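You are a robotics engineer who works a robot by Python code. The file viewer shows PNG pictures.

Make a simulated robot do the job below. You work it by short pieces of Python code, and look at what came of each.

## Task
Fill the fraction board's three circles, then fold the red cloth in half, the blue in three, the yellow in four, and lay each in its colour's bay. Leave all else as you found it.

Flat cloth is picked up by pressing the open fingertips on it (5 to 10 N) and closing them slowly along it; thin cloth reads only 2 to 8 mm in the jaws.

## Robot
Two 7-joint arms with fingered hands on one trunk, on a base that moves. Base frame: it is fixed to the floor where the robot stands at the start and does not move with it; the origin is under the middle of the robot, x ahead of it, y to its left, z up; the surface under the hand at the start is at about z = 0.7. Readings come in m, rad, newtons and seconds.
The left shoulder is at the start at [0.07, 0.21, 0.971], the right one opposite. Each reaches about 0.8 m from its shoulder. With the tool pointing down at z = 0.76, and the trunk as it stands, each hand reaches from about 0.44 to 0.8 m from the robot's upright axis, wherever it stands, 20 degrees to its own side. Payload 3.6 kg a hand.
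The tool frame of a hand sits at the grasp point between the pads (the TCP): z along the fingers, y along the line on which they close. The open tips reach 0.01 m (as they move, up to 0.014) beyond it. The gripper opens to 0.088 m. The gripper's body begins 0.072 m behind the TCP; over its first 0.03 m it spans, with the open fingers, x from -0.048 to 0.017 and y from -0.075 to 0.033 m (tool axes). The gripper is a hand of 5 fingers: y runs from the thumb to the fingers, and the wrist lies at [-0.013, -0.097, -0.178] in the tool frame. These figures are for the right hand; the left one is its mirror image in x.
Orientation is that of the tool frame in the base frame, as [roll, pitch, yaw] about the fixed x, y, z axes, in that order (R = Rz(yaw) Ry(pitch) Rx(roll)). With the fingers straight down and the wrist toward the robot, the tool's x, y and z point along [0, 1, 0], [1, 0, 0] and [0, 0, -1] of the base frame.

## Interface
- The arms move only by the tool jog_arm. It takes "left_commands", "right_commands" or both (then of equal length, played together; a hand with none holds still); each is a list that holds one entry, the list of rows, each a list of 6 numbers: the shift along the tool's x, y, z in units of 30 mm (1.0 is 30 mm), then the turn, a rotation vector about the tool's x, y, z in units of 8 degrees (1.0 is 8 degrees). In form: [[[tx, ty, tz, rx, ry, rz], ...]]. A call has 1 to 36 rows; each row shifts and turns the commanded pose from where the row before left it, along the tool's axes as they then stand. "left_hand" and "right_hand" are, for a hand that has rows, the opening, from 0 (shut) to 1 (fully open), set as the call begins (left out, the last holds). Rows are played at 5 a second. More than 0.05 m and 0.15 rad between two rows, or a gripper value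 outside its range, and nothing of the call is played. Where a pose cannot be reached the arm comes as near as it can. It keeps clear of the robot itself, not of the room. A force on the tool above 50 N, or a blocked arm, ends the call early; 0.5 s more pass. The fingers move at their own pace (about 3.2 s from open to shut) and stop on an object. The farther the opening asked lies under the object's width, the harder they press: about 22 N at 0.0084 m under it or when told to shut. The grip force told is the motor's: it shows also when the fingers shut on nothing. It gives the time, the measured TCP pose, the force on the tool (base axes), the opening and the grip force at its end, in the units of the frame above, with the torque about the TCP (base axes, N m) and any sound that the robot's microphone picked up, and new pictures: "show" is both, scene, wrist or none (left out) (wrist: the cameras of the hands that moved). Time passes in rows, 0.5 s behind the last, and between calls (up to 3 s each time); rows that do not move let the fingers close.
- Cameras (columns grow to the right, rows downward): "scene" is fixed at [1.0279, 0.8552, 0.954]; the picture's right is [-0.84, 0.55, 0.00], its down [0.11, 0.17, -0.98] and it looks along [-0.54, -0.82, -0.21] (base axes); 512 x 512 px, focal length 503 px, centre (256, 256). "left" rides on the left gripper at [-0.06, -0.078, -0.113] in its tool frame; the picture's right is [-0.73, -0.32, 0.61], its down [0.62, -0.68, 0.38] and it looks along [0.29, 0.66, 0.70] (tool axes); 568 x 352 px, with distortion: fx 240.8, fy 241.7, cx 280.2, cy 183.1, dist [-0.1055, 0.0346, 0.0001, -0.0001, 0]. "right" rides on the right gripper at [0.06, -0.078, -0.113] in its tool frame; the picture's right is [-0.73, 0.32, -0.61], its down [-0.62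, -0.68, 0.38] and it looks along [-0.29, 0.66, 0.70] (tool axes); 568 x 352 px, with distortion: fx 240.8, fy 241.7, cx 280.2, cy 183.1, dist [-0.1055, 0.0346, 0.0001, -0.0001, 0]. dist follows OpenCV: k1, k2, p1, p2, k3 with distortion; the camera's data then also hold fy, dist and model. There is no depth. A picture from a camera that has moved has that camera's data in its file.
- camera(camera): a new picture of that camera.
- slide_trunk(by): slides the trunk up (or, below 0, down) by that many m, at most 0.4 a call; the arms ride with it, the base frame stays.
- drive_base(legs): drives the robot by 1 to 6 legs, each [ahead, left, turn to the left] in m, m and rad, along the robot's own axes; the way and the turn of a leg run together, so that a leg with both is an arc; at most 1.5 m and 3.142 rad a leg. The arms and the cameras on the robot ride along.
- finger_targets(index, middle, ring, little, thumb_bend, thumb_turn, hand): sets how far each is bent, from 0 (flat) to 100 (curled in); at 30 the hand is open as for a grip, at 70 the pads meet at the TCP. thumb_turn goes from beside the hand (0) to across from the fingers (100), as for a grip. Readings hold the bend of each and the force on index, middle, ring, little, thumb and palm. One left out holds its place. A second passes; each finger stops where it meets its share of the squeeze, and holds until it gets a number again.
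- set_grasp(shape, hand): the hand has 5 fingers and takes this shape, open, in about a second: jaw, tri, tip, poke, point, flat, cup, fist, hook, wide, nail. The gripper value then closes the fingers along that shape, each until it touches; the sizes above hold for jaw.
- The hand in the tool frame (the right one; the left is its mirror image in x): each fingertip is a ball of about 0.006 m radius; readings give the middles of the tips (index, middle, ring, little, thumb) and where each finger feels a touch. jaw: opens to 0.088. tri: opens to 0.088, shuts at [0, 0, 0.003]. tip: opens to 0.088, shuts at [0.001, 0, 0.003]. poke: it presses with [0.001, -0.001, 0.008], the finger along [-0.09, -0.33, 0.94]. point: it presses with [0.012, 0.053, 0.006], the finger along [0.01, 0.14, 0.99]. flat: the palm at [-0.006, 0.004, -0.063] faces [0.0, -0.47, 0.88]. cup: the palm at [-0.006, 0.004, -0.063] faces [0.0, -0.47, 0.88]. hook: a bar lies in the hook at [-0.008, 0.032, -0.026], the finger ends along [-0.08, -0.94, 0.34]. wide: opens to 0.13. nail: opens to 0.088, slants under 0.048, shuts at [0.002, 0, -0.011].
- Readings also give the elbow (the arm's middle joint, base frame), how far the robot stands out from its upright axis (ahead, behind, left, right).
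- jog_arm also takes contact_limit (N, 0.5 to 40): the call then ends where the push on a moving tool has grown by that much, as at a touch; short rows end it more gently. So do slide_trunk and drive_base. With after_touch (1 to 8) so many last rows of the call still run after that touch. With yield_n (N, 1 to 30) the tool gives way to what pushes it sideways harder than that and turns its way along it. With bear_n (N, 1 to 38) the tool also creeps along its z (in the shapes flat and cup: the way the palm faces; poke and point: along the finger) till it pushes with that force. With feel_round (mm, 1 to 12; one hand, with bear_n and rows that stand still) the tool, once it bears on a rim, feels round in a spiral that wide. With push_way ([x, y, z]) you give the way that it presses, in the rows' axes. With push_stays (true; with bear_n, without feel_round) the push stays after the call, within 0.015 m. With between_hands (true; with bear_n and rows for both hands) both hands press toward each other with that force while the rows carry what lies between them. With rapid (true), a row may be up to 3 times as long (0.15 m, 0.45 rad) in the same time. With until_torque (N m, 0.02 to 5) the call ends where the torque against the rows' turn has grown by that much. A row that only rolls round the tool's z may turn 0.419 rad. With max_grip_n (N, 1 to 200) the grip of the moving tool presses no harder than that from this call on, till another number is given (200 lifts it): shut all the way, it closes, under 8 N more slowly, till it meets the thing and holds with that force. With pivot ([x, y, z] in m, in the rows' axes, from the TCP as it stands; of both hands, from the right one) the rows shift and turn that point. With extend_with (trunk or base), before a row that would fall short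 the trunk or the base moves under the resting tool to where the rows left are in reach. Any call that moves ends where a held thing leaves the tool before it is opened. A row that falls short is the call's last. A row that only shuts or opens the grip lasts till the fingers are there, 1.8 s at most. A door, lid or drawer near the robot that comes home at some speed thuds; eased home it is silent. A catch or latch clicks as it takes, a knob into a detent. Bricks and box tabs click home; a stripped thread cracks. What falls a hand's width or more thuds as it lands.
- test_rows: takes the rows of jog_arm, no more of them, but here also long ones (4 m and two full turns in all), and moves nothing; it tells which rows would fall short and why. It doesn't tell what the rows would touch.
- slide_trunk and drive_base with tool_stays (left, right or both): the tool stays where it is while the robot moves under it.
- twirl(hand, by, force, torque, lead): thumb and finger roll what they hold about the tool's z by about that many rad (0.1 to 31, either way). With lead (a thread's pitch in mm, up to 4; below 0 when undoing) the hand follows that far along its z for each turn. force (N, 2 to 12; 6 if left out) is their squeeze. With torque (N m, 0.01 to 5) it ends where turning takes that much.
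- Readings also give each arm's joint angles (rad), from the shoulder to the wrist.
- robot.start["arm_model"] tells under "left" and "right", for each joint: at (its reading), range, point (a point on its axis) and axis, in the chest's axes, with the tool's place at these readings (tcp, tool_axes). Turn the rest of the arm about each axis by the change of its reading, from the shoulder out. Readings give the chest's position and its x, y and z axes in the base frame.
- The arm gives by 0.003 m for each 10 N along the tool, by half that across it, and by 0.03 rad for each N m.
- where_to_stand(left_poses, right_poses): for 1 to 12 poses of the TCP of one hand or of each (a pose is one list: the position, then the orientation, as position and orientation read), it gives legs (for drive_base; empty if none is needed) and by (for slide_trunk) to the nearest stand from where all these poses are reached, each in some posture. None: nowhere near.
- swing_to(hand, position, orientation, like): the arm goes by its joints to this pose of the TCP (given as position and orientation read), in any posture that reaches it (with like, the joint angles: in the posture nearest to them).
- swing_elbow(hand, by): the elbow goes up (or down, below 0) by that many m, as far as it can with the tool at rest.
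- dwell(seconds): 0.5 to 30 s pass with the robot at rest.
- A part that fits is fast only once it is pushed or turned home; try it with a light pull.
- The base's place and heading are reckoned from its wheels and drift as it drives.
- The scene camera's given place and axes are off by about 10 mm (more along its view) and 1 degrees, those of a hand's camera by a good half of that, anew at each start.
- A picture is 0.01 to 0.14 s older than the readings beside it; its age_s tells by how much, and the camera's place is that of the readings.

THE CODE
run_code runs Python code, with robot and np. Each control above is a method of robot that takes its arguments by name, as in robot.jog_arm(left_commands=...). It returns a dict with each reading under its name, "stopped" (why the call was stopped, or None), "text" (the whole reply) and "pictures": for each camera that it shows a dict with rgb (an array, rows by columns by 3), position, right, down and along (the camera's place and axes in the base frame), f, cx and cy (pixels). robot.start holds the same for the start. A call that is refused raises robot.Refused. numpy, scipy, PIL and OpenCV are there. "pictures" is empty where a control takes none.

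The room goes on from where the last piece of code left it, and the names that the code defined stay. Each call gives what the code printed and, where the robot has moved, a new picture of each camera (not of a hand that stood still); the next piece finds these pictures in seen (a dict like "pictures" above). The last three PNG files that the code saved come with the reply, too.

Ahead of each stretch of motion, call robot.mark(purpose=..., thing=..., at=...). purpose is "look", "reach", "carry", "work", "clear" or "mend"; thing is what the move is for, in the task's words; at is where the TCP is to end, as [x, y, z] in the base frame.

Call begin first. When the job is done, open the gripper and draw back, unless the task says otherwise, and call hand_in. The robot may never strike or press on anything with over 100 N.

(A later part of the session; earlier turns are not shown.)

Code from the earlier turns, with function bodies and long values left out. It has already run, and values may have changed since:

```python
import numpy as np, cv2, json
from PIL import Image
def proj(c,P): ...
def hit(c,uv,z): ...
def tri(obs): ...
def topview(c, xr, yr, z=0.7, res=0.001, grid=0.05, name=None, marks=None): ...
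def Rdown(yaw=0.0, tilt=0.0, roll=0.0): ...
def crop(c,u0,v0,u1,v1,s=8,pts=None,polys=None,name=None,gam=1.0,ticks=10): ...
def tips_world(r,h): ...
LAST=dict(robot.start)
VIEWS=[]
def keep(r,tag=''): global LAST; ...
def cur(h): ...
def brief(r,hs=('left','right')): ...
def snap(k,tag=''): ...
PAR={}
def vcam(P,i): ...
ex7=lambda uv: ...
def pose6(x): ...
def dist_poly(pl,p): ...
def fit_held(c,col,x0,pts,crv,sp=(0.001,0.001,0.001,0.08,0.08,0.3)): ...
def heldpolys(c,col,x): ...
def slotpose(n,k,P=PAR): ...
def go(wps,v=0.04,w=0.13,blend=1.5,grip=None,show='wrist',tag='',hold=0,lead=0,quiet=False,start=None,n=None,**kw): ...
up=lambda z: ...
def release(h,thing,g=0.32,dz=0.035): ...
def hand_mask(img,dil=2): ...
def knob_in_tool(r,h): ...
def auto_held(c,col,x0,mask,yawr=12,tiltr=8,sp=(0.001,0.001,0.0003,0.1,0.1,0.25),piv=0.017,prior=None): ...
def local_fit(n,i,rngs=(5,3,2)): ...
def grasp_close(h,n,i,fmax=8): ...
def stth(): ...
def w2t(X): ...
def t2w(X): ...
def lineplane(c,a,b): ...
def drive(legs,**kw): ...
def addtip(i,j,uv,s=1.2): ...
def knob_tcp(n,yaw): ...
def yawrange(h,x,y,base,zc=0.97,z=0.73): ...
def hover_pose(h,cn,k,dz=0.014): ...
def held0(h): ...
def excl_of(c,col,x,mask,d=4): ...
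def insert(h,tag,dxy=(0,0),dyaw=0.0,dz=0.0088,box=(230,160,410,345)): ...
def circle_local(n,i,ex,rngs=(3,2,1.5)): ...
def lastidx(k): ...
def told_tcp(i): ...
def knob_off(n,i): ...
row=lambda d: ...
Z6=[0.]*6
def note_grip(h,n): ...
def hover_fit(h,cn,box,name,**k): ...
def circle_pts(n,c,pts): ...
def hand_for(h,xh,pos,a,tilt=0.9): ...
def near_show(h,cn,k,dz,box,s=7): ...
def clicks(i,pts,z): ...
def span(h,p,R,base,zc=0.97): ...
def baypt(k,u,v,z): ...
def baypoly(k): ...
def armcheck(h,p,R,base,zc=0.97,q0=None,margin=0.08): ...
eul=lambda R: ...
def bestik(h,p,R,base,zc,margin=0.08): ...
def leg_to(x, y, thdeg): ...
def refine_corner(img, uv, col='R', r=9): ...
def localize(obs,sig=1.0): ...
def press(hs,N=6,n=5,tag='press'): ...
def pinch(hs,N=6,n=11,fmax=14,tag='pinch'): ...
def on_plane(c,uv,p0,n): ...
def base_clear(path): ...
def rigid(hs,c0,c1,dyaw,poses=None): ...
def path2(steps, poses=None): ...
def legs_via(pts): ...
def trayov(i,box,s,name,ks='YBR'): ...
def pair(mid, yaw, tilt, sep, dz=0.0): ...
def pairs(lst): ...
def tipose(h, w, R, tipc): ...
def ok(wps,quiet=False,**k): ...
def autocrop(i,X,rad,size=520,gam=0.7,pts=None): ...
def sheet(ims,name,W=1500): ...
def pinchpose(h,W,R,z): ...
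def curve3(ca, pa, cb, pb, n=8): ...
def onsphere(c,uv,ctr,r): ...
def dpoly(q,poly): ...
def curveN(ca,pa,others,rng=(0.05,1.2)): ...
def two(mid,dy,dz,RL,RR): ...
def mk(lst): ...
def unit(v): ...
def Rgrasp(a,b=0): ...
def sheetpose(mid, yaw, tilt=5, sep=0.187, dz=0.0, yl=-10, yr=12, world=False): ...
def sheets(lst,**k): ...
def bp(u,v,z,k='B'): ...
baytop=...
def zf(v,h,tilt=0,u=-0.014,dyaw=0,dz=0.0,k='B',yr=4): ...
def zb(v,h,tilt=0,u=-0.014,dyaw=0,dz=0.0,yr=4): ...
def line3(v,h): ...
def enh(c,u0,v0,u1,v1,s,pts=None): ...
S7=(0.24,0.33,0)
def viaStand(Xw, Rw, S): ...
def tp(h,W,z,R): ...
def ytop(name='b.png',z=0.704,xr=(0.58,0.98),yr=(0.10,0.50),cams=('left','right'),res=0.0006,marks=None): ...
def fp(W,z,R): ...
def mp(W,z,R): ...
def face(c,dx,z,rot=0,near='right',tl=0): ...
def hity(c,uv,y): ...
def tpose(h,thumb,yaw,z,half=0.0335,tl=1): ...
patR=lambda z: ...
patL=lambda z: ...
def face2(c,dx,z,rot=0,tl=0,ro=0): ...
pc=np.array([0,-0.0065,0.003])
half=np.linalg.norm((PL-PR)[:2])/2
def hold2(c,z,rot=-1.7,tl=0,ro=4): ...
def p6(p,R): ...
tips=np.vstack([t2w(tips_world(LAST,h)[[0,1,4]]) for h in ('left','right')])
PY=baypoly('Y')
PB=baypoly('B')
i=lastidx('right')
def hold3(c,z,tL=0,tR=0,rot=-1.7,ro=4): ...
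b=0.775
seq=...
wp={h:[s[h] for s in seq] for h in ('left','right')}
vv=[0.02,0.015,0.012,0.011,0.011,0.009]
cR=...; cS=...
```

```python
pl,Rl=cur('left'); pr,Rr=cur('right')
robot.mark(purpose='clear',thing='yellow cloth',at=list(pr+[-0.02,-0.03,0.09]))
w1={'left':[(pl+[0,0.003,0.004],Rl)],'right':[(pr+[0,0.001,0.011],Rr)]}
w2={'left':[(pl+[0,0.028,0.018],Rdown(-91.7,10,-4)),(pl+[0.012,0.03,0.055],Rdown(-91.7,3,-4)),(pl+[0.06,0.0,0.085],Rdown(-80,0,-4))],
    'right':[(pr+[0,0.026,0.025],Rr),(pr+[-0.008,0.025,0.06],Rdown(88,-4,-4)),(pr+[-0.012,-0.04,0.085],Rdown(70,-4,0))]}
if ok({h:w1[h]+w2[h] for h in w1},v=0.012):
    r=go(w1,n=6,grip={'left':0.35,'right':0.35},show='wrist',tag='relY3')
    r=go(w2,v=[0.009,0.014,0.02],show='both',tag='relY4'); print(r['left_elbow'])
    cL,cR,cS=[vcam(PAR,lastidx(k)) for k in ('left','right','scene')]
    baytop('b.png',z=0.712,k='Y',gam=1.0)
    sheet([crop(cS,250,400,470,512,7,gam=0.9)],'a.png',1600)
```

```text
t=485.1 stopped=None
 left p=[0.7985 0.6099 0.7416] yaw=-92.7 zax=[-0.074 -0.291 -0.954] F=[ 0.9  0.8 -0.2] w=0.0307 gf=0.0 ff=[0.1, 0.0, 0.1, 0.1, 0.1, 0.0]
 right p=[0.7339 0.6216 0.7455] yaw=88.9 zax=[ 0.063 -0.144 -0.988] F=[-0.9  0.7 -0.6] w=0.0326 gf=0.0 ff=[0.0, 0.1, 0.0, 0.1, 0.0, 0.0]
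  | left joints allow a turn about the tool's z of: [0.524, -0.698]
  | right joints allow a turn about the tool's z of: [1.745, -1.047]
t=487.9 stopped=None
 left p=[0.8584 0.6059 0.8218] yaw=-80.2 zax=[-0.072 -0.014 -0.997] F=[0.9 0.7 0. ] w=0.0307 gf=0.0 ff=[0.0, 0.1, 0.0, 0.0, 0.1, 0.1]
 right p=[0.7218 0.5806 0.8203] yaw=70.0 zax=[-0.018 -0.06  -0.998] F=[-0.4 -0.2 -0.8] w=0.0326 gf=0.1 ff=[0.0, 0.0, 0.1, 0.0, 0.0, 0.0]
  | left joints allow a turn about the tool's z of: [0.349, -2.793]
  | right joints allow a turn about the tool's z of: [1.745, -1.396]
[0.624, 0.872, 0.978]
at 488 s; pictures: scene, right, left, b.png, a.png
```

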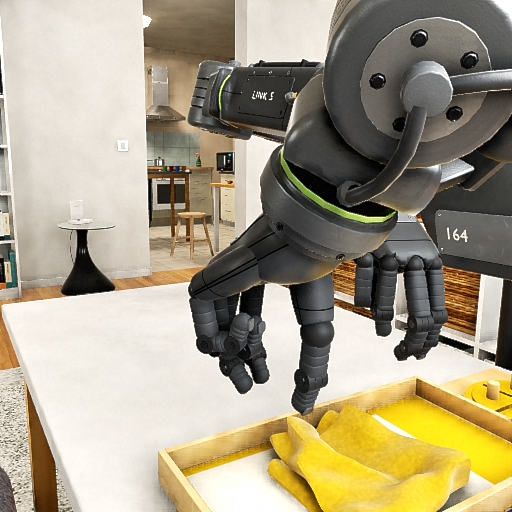

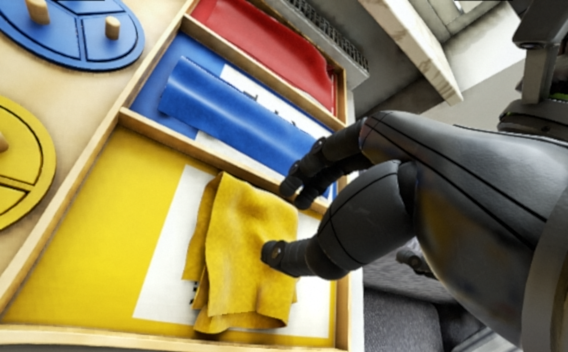

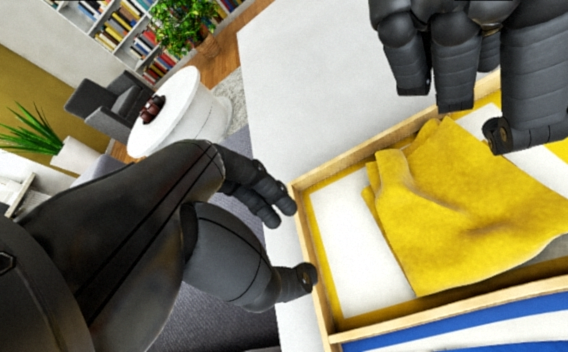

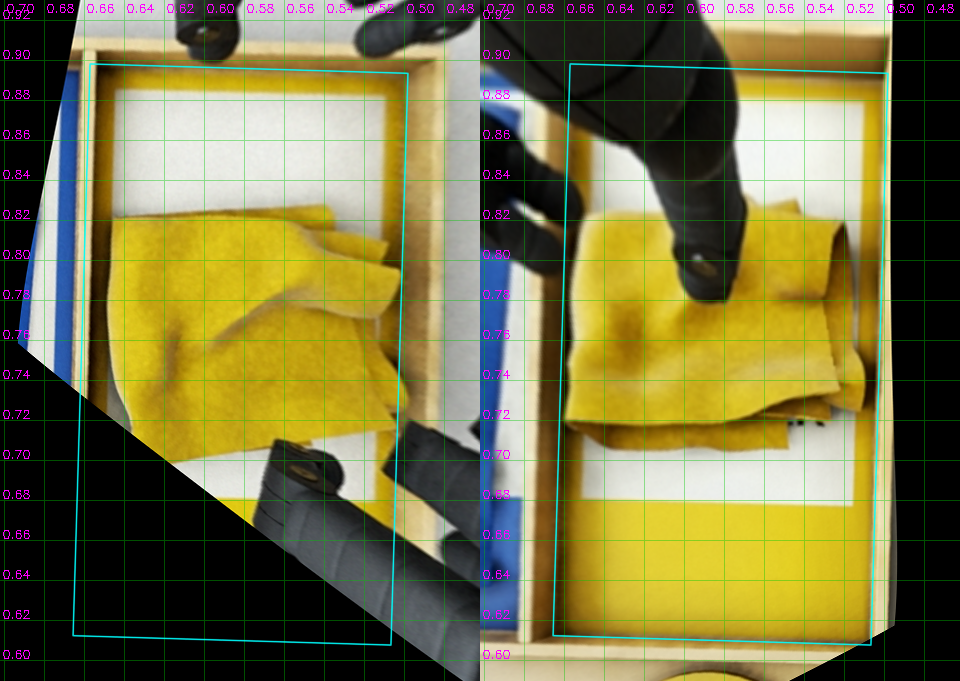

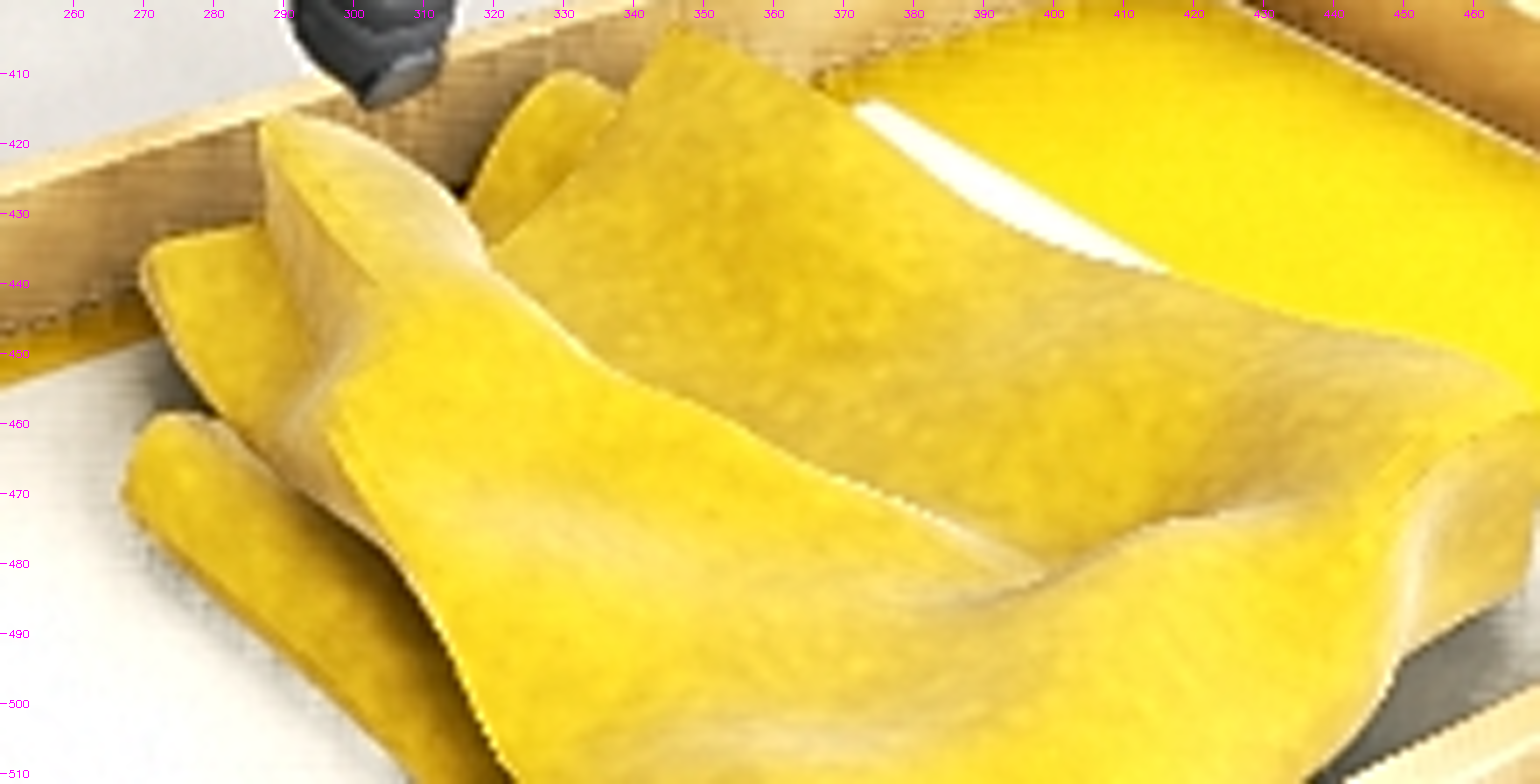

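```python
crop(cR,170,160,320,345,7,gam=0.75,name='a.png'); crop(cL,345,100,568,310,6,gam=1.15,name='b.png');
```

```text
at 488 s; pictures: a.png, b.png
```

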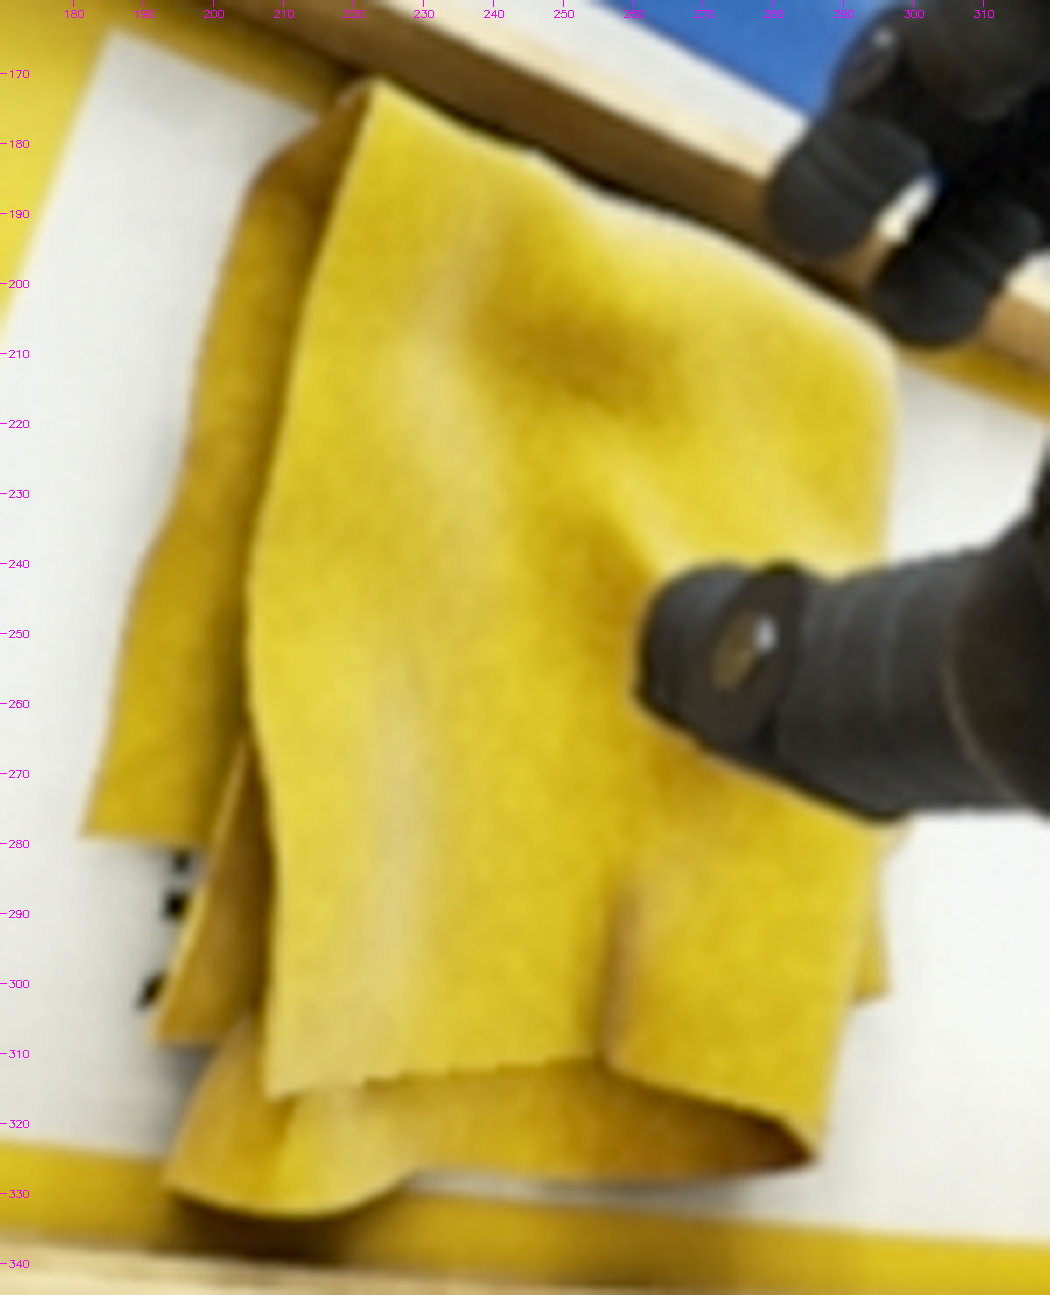

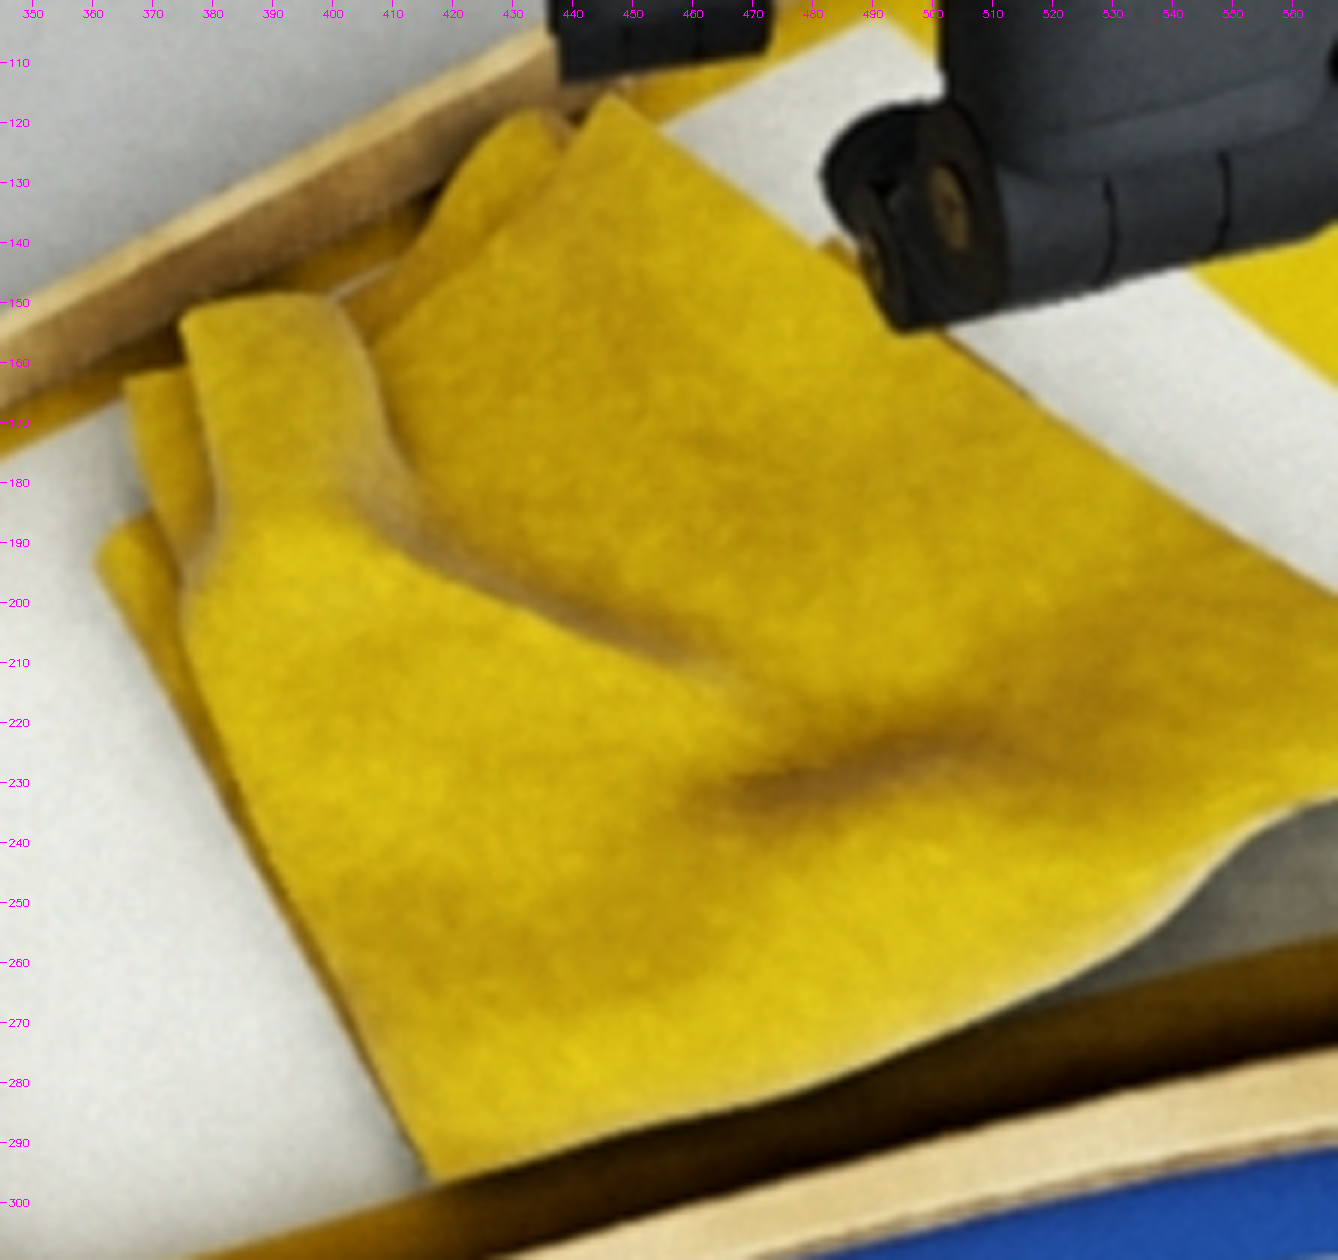

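```python
for nm,o in {'dent top':[(cS,(287.5,417)),(cL,(375,152)),(cR,(286,325))],'dent low':[(cS,(270,436)),(cL,(365.5,163)),(cR,(296,301.5))],
 'C top':[(cS,(346,404)),(cL,(446.5,115)),(cR,(207.5,316.5))],'D hump':[(cS,(330,410)),(cL,(433,118)),(cR,(212,333))],
 'bottom fold end':[(cS,(267,470)),(cL,(360.5,193))],'B':[(cL,(484,139)),(cR,(181,279))],
 'fold far':[(cL,(417,296)),(cR,(296,209))],'pleat near':[(cR,(223,171)),(cS,(469,459))]}.items():
    X,e=tri(o); print(nm,np.round(X,4),e)
for nm,u in (('A',(192,309)),('D',(193,329)),('B',(181,279))):
    print(nm,[np.round(hit(cR,u,z),4) for z in (0.708,0.714,0.72)])
print(baypoly('Y'))
```

```text
dent top [0.7947 0.5234 0.7425] [array([-2.3, -0.8]), array([ 0.9, -0.3]), array([-0.7, -1.7])]
dent low [0.8115 0.5348 0.7382] [array([ 6.8, -3.8]), array([0.3, 8.2]), array([1.9, 9.1])]
C top [0.7254 0.523  0.7365] [array([-1.3, -1.4]), array([1.1, 1.4]), array([-0.6,  0.1])]
D hump [0.7339 0.5118 0.7281] [array([-0.6, -1.6]), array([-0.7,  1.4]), array([-1.5, -0.7])]
bottom fold end [0.8264 0.541  0.7135] [array([-1.4, -1. ]), array([1.2, 0.7])]
B [0.7064 0.5471 0.7117] [array([1.2, 0.2]), array([0.5, 1. ])]
fold far [0.8196 0.6464 0.7148] [array([1.7, 0.9]), array([0.6, 0.9])]
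pleat near [0.7118 0.6437 0.7388] [array([0.1, 0.4]), array([ 0.6, -0. ])]
A [array([0.7217, 0.5262, 0.708 ]), array([0.7199, 0.5263, 0.714 ]), array([0.718 , 0.5265, 0.72  ])]
D [array([0.7262, 0.5113, 0.708 ]), array([0.7242, 0.5118, 0.714 ]), array([0.7222, 0.5124, 0.72  ])]
B [array([0.7067, 0.5481, 0.708 ]), array([0.7052, 0.5477, 0.714 ]), array([0.7038, 0.5472, 0.72  ])]
[[0.8983 0.6572 0.7295]
 [0.8936 0.4983 0.7295]
 [0.6077 0.5068 0.7295]
 [0.6124 0.6657 0.7295]]
at 488 s; pictures: none, as the robot has not moved
```

```python
polyL=np.array([(417,296),(445,289),(475,283),(505,271),(536,255),(545,245),(553,238),(568,232)],float)
polyS=np.array([(469,459),(455,466),(450,478),(449,492),(444,503),(436,511)],float)
print(curveN(cR,np.array([(230,176),(238,180),(246,182),(256,188),(266,191),(276,195),(286,202),(295,209)],float),[(cL,polyL)],rng=(0.1,0.35)))
print('riser base',hit(cR,(205,186),0.711),hit(cR,(205,186),0.716),hit(cS,(450,493),0.708),hit(cS,(466,484),0.708),hit(cS,(466,484),0.712))
print('top near edge',curveN(cR,np.array([(214,200),(209,222),(205,245),(206,265),(209,290)],float),[(cS,np.array([(346,404),(370,416),(395,433),(417,438),(440,447),(455,449),(469,459)],float))],rng=(0.1,0.35)))
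print('top fold-side edge',curveN(cL,np.array([(376,203),(383,225),(392,245),(403,268)],float),[(cS,np.array([(296,461),(303,475),(312,490),(322,511)],float))],rng=(0.1,0.35)))
```

```text
[[ 0.7201  0.6433  0.7363 13.5709]
 [ 0.7274  0.6402  0.7403  0.0941]
 [ 0.7368  0.6427  0.7383  0.1131]
 [ 0.755   0.6478  0.7255  0.0495]
 [ 0.7679  0.6493  0.725   0.0816]
 [ 0.782   0.6499  0.7239  0.1727]
 [ 0.7982  0.6476  0.7215  0.0795]
 [ 0.8158  0.6459  0.7165  0.0182]]
riser base [0.7058 0.6364 0.711 ] [0.7045 0.6341 0.716 ] [0.7192 0.6349 0.708 ] [0.6988 0.6347 0.708 ] [0.7043 0.6381 0.712 ]
top near edge [[0.7111 0.6154 0.7346 0.0474]
 [0.712  0.5954 0.7324 0.1708]
 [0.7145 0.5765 0.728  0.0688]
 [0.7179 0.5603 0.7315 0.1374]
 [0.7233 0.5417 0.7353 0.2298]]
top fold-side edge [[ 0.8167  0.5656  0.7311  1.7555]
 [ 0.82    0.5851  0.7259  0.1231]
 [ 0.8211  0.6014  0.7159  0.1244]
 [ 0.8206  0.6236  0.7221 20.8564]]
at 488 s; pictures: none, as the robot has not moved
```

```python
iv=[i for i,v in enumerate(VIEWS) if v['tag'] in ('overMid','overB3','drawBC') and v['cam']=='scene']
print(iv,[VIEWS[i]['tag'] for i in iv])
ims=[]
for i,(A_,D_) in zip(iv,[((0.8646,0.4387),(0.883,0.2024)),((0.8397,0.4448),(0.877,0.2107)),((0.8358,0.4251),(0.85,0.1876))]):
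    c=vcam(PAR,i); A_=np.array(A_);D_=np.array(D_)
    s=np.linspace(-0.03,1.03,1400); z=np.linspace(0.725,0.692,200)
    P=np.zeros((200,1400,3)); P[...,:2]=(A_+np.outer(s,D_-A_))[None]; P[...,2]=z[:,None]
    uv=proj(c,P).astype(np.float32); im=np.ascontiguousarray(cv2.remap(np.asarray(c['rgb']),uv[...,0],uv[...,1],cv2.INTER_CUBIC))
    for f in np.arange(0,1.01,0.1):
        x=int((f+0.03)/1.06*1399); cv2.line(im,(x,185),(x,199),(255,0,255),1); cv2.putText(im,'%.1f'%f,(x-10,182),cv2.FONT_HERSHEY_SIMPLEX,0.4,(255,0,255),1)
    ims.append(im)
Image.fromarray(np.vstack(ims)).save('a.png')
P=np.array([(0.706,0.547),(0.72,0.526),(0.723,0.512),(0.74,0.510),(0.805,0.519),(0.826,0.541),(0.82,0.646),(0.77,0.649),(0.712,0.644),(0.705,0.635)],np.float32)
print('hull ratio',cv2.contourArea(cv2.convexHull(P*1000))/243**2,'rect',cv2.minAreaRect(P*1000))
```

```text
[280, 291, 294] ['drawBC', 'overB3', 'overMid']
hull ratio 0.25500008467543905 rect ((763.9421997070312, 580.0109252929688), (119.46227264404297, 137.0621337890625), 3.2704880237579346)
at 488 s; pictures: a.png
```

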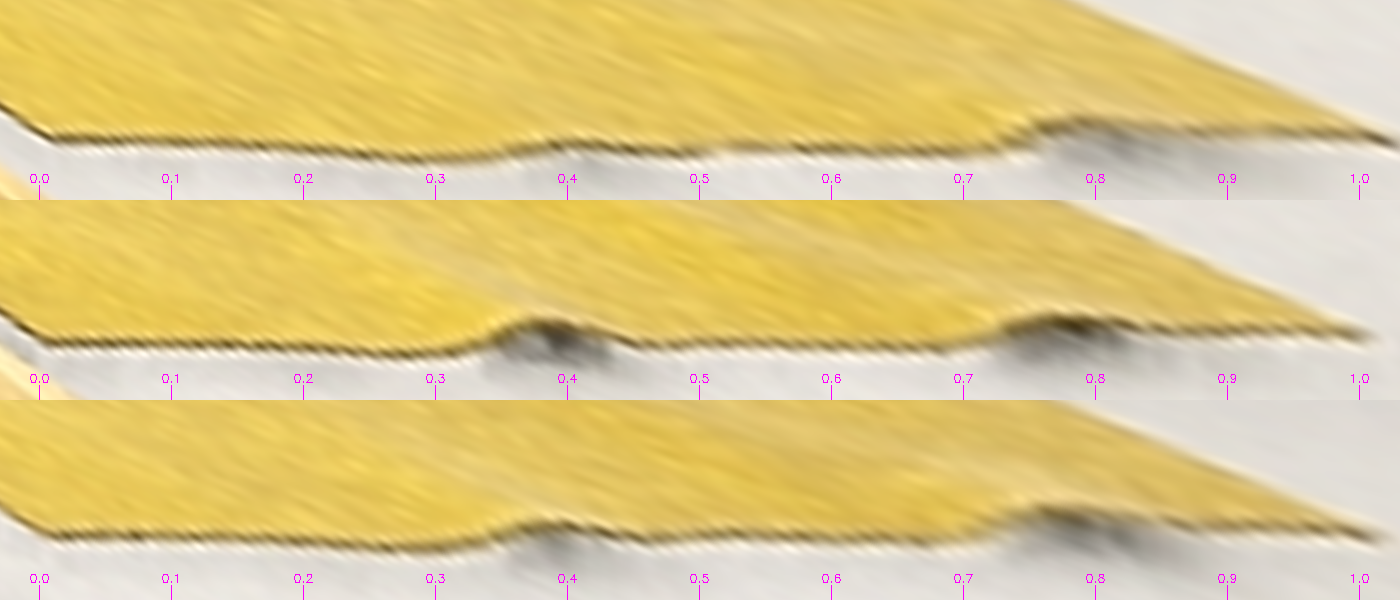

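```python
def patp(y,z):
    RL=Rdown(-91,1,-4); RR=Rdown(89,1,-4)
    return {'left':(tipose('left',[0.798,y-0.003,z],RL,[0,0,0.002]),RL),'right':(tipose('right',[0.733,y,z],RR,[0,0,0.002]),RR)}
seq=[patp(0.575,0.785),patp(0.576,0.750),patp(0.585,0.730),patp(0.588,0.7195)]
wp={h:[s[h] for s in seq] for h in ('left','right')}
vv=[0.009,0.012,0.007,0.005]
robot.mark(purpose='work',thing='yellow cloth',at=list(wp['right'][-1][0]))
if ok(wp,v=vv):
    r=go(wp,v=vv,grip={'left':1.0,'right':1.0},show=None,tag='pat2')
    r=keep(robot.jog_arm(left_commands=[[Z6]*8],right_commands=[[Z6]*8],bear_n=7,show='both'),'pat2'); brief(r)
    for h in ('left','right'): print(h,t2w(tips_world(LAST,h)[[0,1,4]]))
    cL,cR,cS=[vcam(PAR,lastidx(k)) for k in ('left','right','scene')]
    sheet([crop(cS,250,400,470,512,7,gam=0.9)],'a.png',1600)
```

```text
t=492.3 stopped=None
 left p=[0.7888 0.5853 0.7218] yaw=-91.1 zax=[-0.068 -0.016 -0.998] F=[1.  0.4 0.7] w=0.0869 gf=0.0 ff=[0.1, 0.1, 0.1, 0.1, 0.0, 0.1]
 right p=[0.7231 0.588  0.722 ] yaw=88.9 zax=[ 0.065  0.012 -0.998] F=[-0.4 -0.8  0.3] w=0.0855 gf=0.1 ff=[0.0, 0.0, 0.0, 0.1, 0.1, 0.0]
  | left joints allow a turn about the tool's z of: [1.047, -1.222]
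  | right joints allow a turn about the tool's z of: [2.269, -1.396]
t=494.6 stopped=None
 left p=[0.7887 0.5851 0.7192] yaw=-91.1 zax=[-0.066 -0.016 -0.998] F=[0.5 0.8 6.3] w=0.0855 gf=0.2 ff=[0.1, 0.0, 0.0, 0.1, 0.0, 0.1]
 right p=[0.7233 0.5887 0.7193] yaw=88.8 zax=[ 0.066  0.016 -0.998] F=[-0.6  0.2  7.7] w=0.0862 gf=0.0 ff=[0.0, 0.0, 0.0, 0.0, 0.0, 0.0]
  | left joints allow a turn about the tool's z of: [0.873, -1.222]
  | right joints allow a turn about the tool's z of: [2.269, -1.396]
left [[0.7896 0.5355 0.718 ]
 [0.803  0.5347 0.7167]
 [0.7984 0.6348 0.7178]]
right [[0.7263 0.6323 0.7155]
 [0.7402 0.6368 0.7181]
 [0.7316 0.5369 0.7178]]
at 495 s; pictures: scene, right, left, a.png
```

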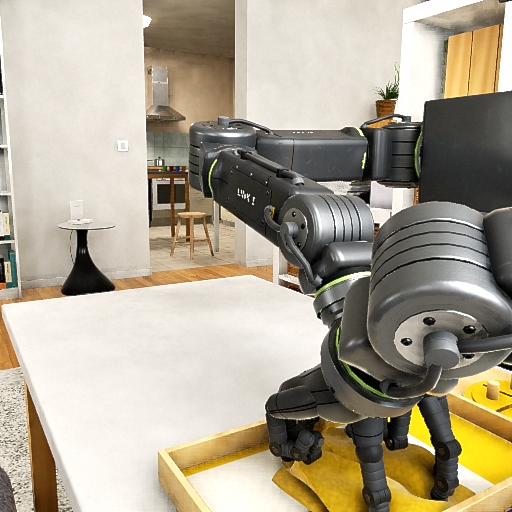

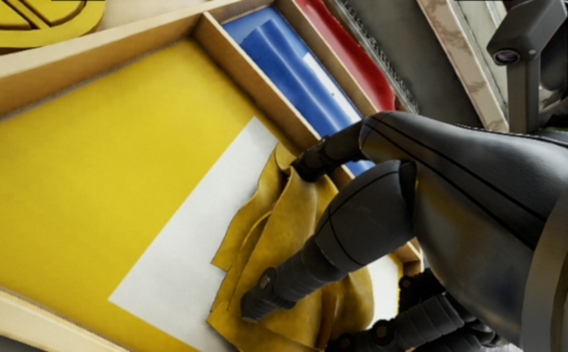

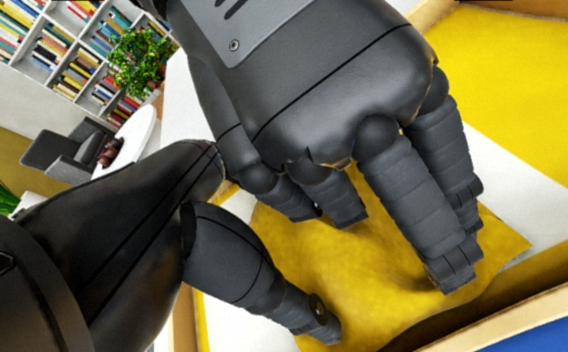

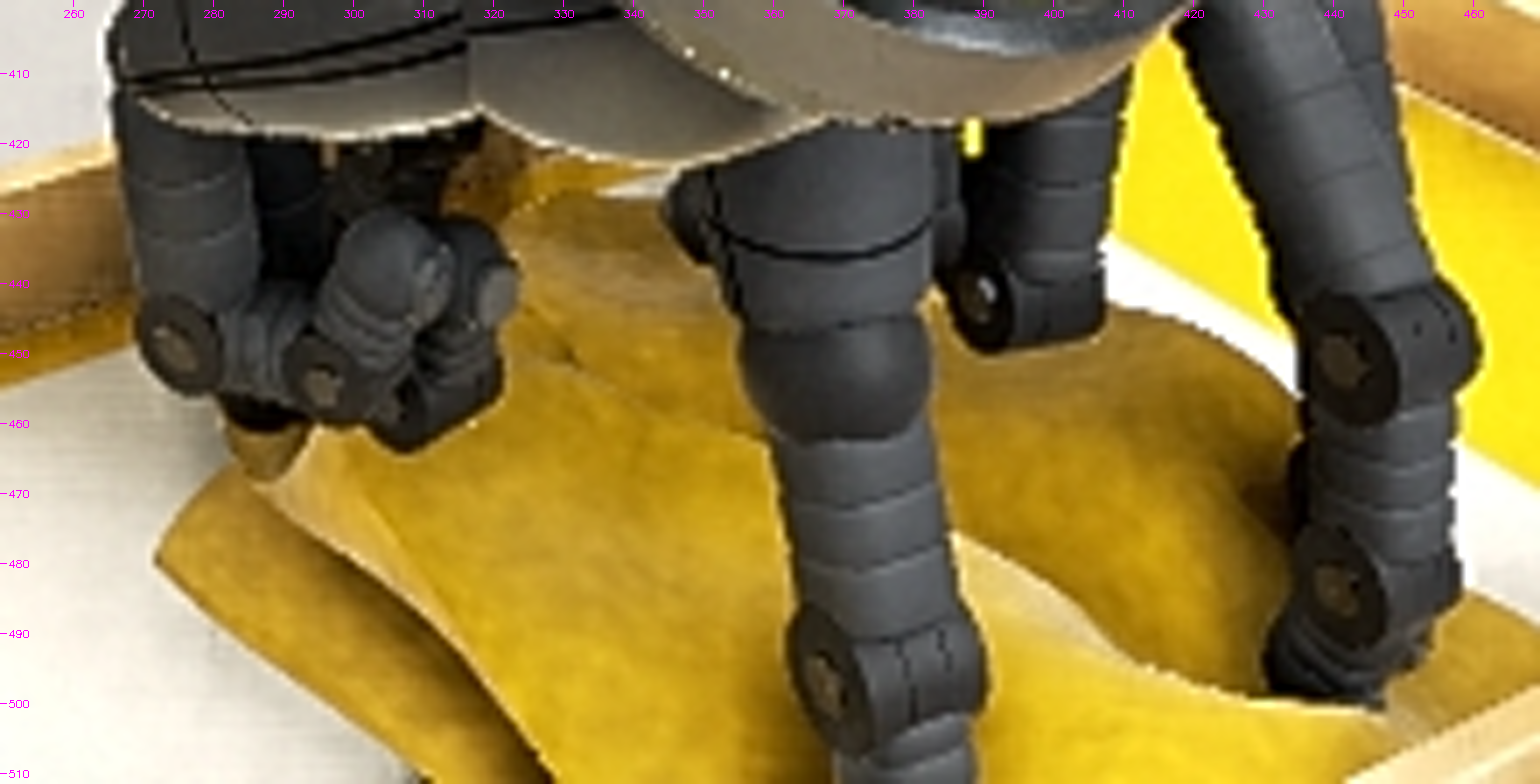

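```python
pl,Rl=cur('left'); pr,Rr=cur('right')
wp={'left':[(pl+up(0.05),Rl),(pl+[0.07,0.02,0.11],Rdown(-80,0,-4))],'right':[(pr+up(0.05),Rr),(pr+[-0.01,-0.03,0.11],Rdown(70,-4,0))]}
robot.mark(purpose='clear',thing='yellow cloth',at=list(wp['right'][-1][0]))
if ok(wp,v=[0.012,0.02]):
    r=go(wp,v=[0.012,0.02],show='both',tag='afterPat2',hold=1)
    cL,cR,cS=[vcam(PAR,lastidx(k)) for k in ('left','right','scene')]
    baytop('b.png',z=0.715,k='Y',gam=1.0)
    sheet([crop(cS,250,400,490,512,6,gam=0.9)],'a.png',1600)
    sheet([autocrop(lastidx('left'),(0.765,0.585,0.715),0.075,size=1100,gam=1.1),autocrop(lastidx('right'),(0.765,0.585,0.715),0.075,size=1000,gam=0.8)],'c.png',2000)
```

```text
t=497.7 stopped=None
 left p=[0.8591 0.6052 0.827 ] yaw=-79.9 zax=[-0.074 -0.013 -0.997] F=[0.9 0.5 0.1] w=0.0821 gf=0.1 ff=[0.0, 0.0, 0.0, 0.0, 0.0, 0.0]
 right p=[0.7131 0.5586 0.8264] yaw=70.1 zax=[-0.022 -0.068 -0.997] F=[ 0.  -0.4 -0.6] w=0.0866 gf=0.0 ff=[0.0, 0.1, 0.0, 0.0, 0.1, 0.1]
  | left joints allow a turn about the tool's z of: [0.349, -2.618]
  | right joints allow a turn about the tool's z of: [1.92, -1.396]
at 498 s; pictures: scene, right, left, b.png, a.png, c.png
```

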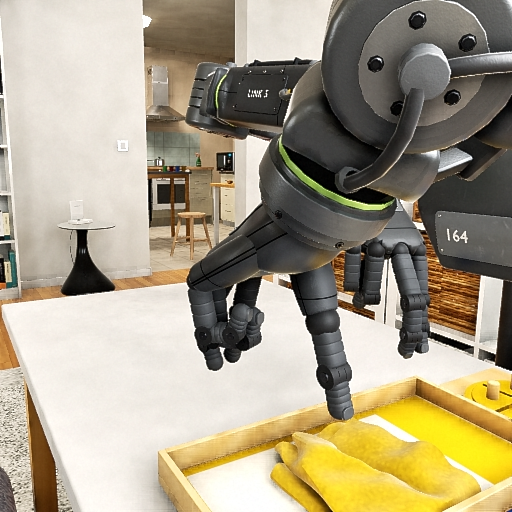

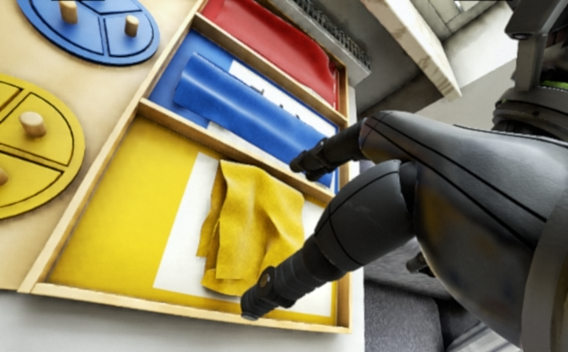

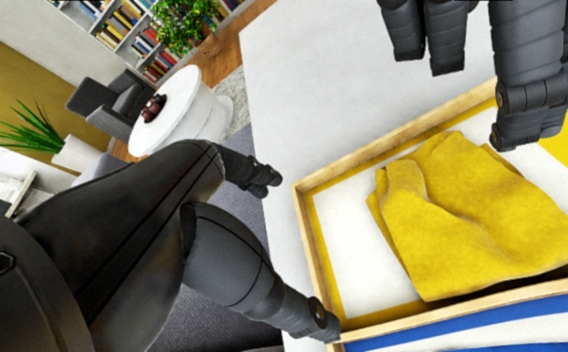

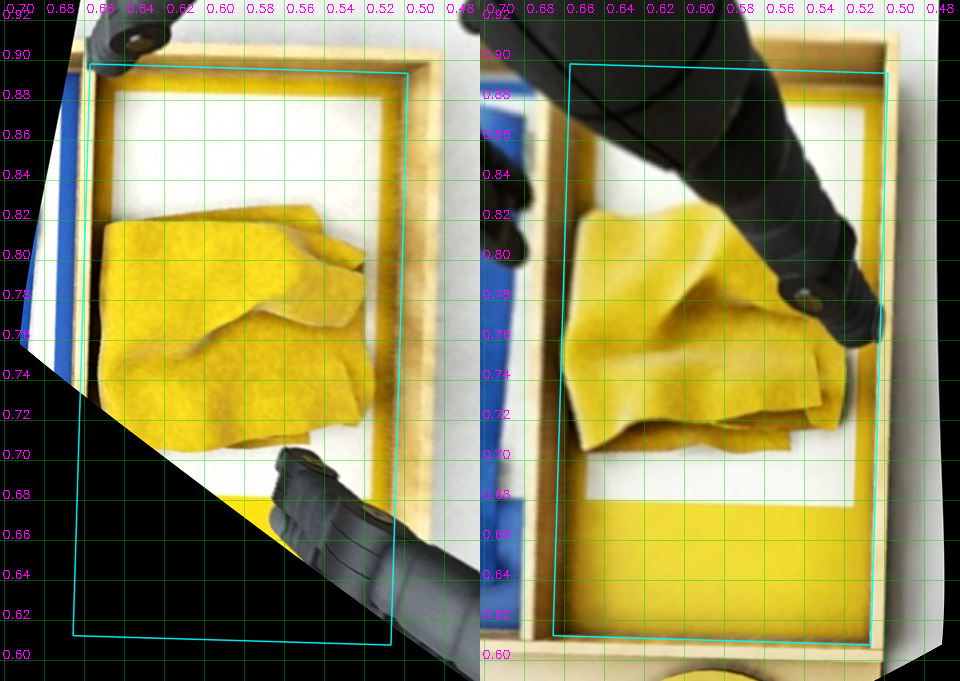

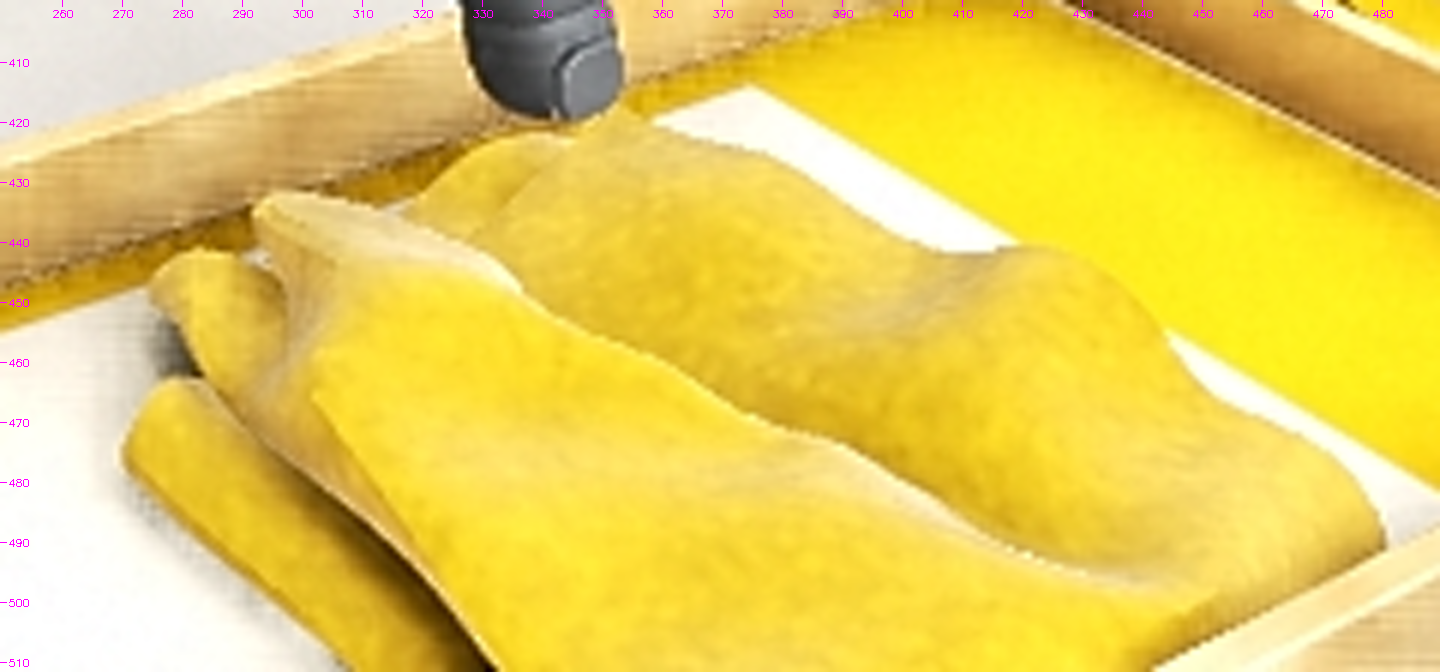

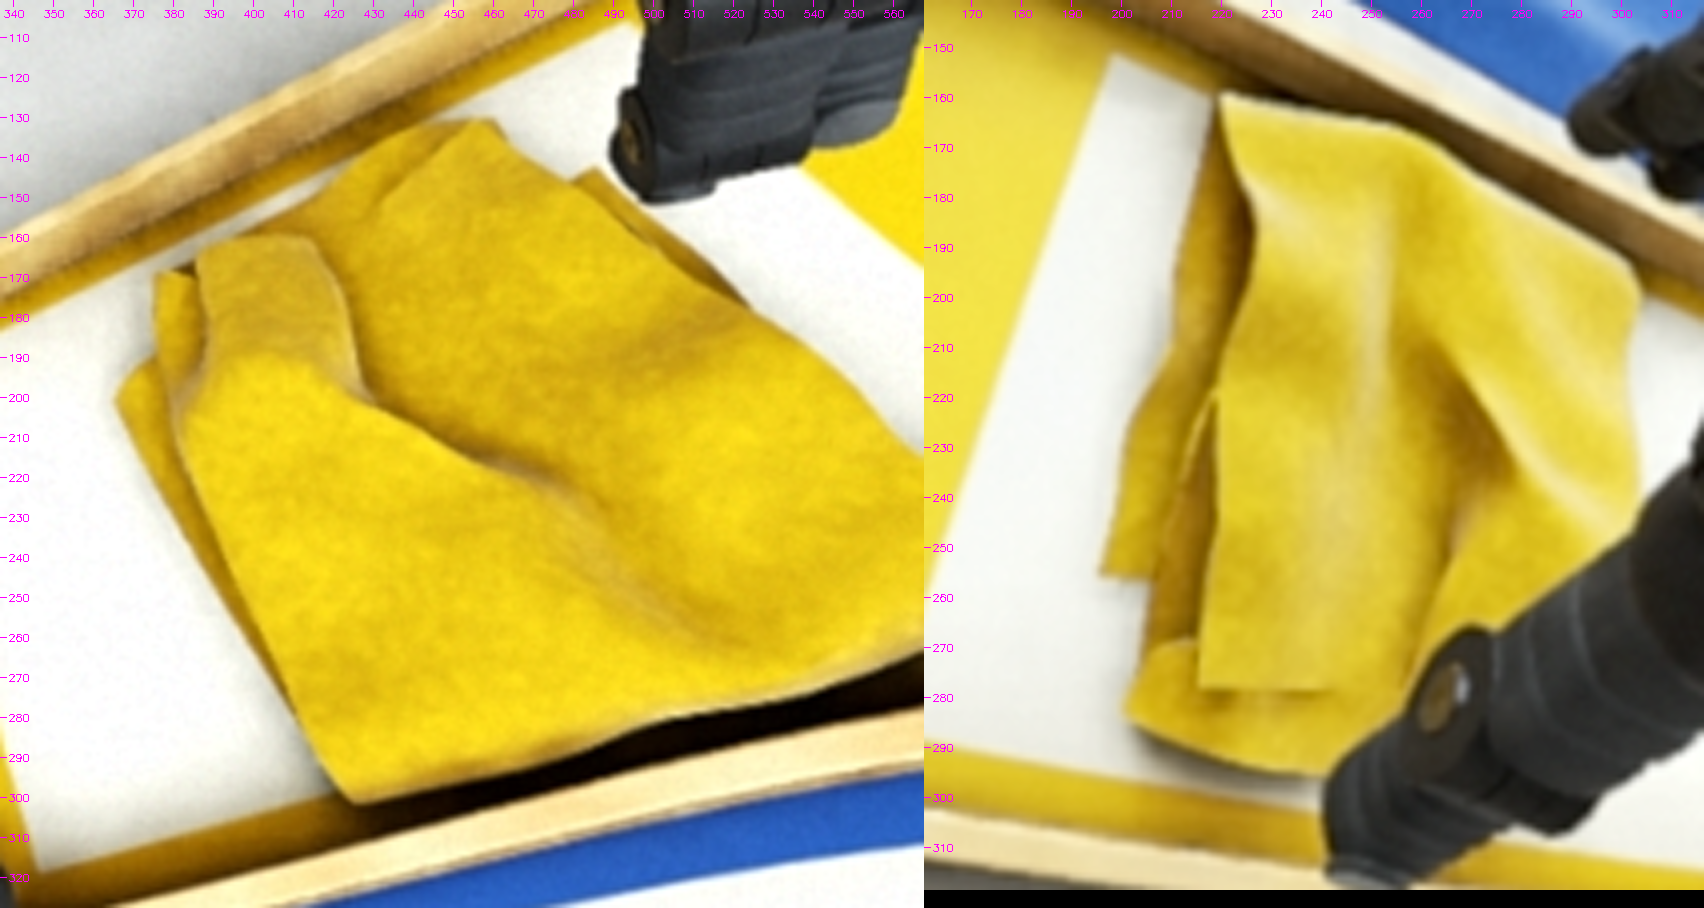

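```python
for nm,o in {'dent top':[(cS,(292,434)),(cL,(385.5,162))],'dent low':[(cS,(274.5,447)),(cL,(375,169))],
 'C top':[(cS,(353,418)),(cL,(457,131)),(cR,(215.5,278))],'bottom fold end':[(cS,(270,476)),(cL,(365.5,201))],'B':[(cL,(485.5,143)),(cR,(196,255.5))],
 'fold far':[(cL,(425,301)),(cR,(303,197))],'fold near':[(cR,(220,159)),(cS,(480,490))],'hump':[(cS,(424,441)),(cR,(226,192))]}.items():
    X,e=tri(o); print(nm,np.round(X,4),[list(x) for x in e])
print('D',hit(cR,(200.5,283),0.712),'A',hit(cR,(204.5,272),0.712))
P=np.array([(0.706,0.547),(0.717,0.523),(0.74,0.519),(0.80,0.527),(0.826,0.548),(0.818,0.651),(0.75,0.655),(0.707,0.648)],np.float32)
print('hull ratio',cv2.contourArea(cv2.convexHull(P*1000))/243**2,'rect',cv2.minAreaRect(P*1000))
```

```text
dent top [0.7911 0.5264 0.7273] [[np.float64(-1.7), np.float64(-1.1)], [np.float64(1.6), np.float64(0.8)]]
dent low [0.8036 0.5196 0.7152] [[np.float64(-0.9), np.float64(-0.6)], [np.float64(0.8), np.float64(0.4)]]
C top [0.7232 0.5306 0.7251] [[np.float64(-1.4), np.float64(-1.2)], [np.float64(0.5), np.float64(1.0)], [np.float64(-0.8), np.float64(-0.6)]]
bottom fold end [0.8271 0.5468 0.7115] [[np.float64(-1.1), np.float64(-0.7)], [np.float64(0.8), np.float64(0.5)]]
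B [0.7068 0.547  0.7118] [[np.float64(0.9), np.float64(0.1)], [np.float64(0.4), np.float64(0.6)]]
fold far [0.8189 0.6474 0.7182] [[np.float64(-3.5), np.float64(-1.9)], [np.float64(-1.1), np.float64(-1.8)]]
fold near [0.7052 0.6507 0.7147] [[np.float64(0.1), np.float64(0.3)], [np.float64(0.5), np.float64(-0.0)]]
hump [0.7139 0.6056 0.7351] [[np.float64(1.6), np.float64(0.0)], [np.float64(0.5), np.float64(1.2)]]
D [0.716 0.525 0.712] A [0.7174 0.5348 0.712 ]
hull ratio 0.24706599603718946 rect ((762.8245239257812, 588.384521484375), (119.71709442138672, 134.81724548339844), 4.4412407875061035)
at 498 s; pictures: none, as the robot has not moved
```

```python
wp={'left':[(w2t([0.82,0.66,0.95]),Rdown(-45,5,0))],'right':[(w2t([0.69,0.42,0.93]),Rdown(80,15,0))]}
robot.mark(purpose='clear',thing='yellow cloth',at=list(wp['right'][0][0]))
if ok(wp,v=0.025):
    r=go(wp,v=0.025,grip={'left':1.0,'right':1.0},show='both',tag='final'); print(r['left_elbow'])
    cL,cR,cS=[vcam(PAR,lastidx(k)) for k in ('left','right','scene')]
    crop(cR,60,0,380,260,4,gam=0.9,name='a.png')
    Image.fromarray(topview(cR,(0.40,0.95),(0.46,1.02),z=0.715,res=0.0006,grid=None)).save('b.png')
```

```text
t=500.1 stopped=None
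 left p=[0.8112 0.66   0.9495] yaw=-45.0 zax=[ 0.064 -0.06  -0.996] F=[0.8 0.4 0.4] w=0.0821 gf=0.0 ff=[0.0, 0.0, 0.1, 0.0, 0.0, 0.0]
 right p=[0.6812 0.4208 0.93  ] yaw=80.2 zax=[ 0.046  0.253 -0.966] F=[-0.5  0.3 -0.8] w=0.0866 gf=0.0 ff=[0.0, 0.0, 0.1, 0.0, 0.0, 0.0]
  | left joints allow a turn about the tool's z of: [1.047, -2.094]
  | right joints allow a turn about the tool's z of: [3.316, -1.396]
[0.54, 0.945, 1.034]
at 500 s; pictures: scene, right, left, a.png, b.png
```

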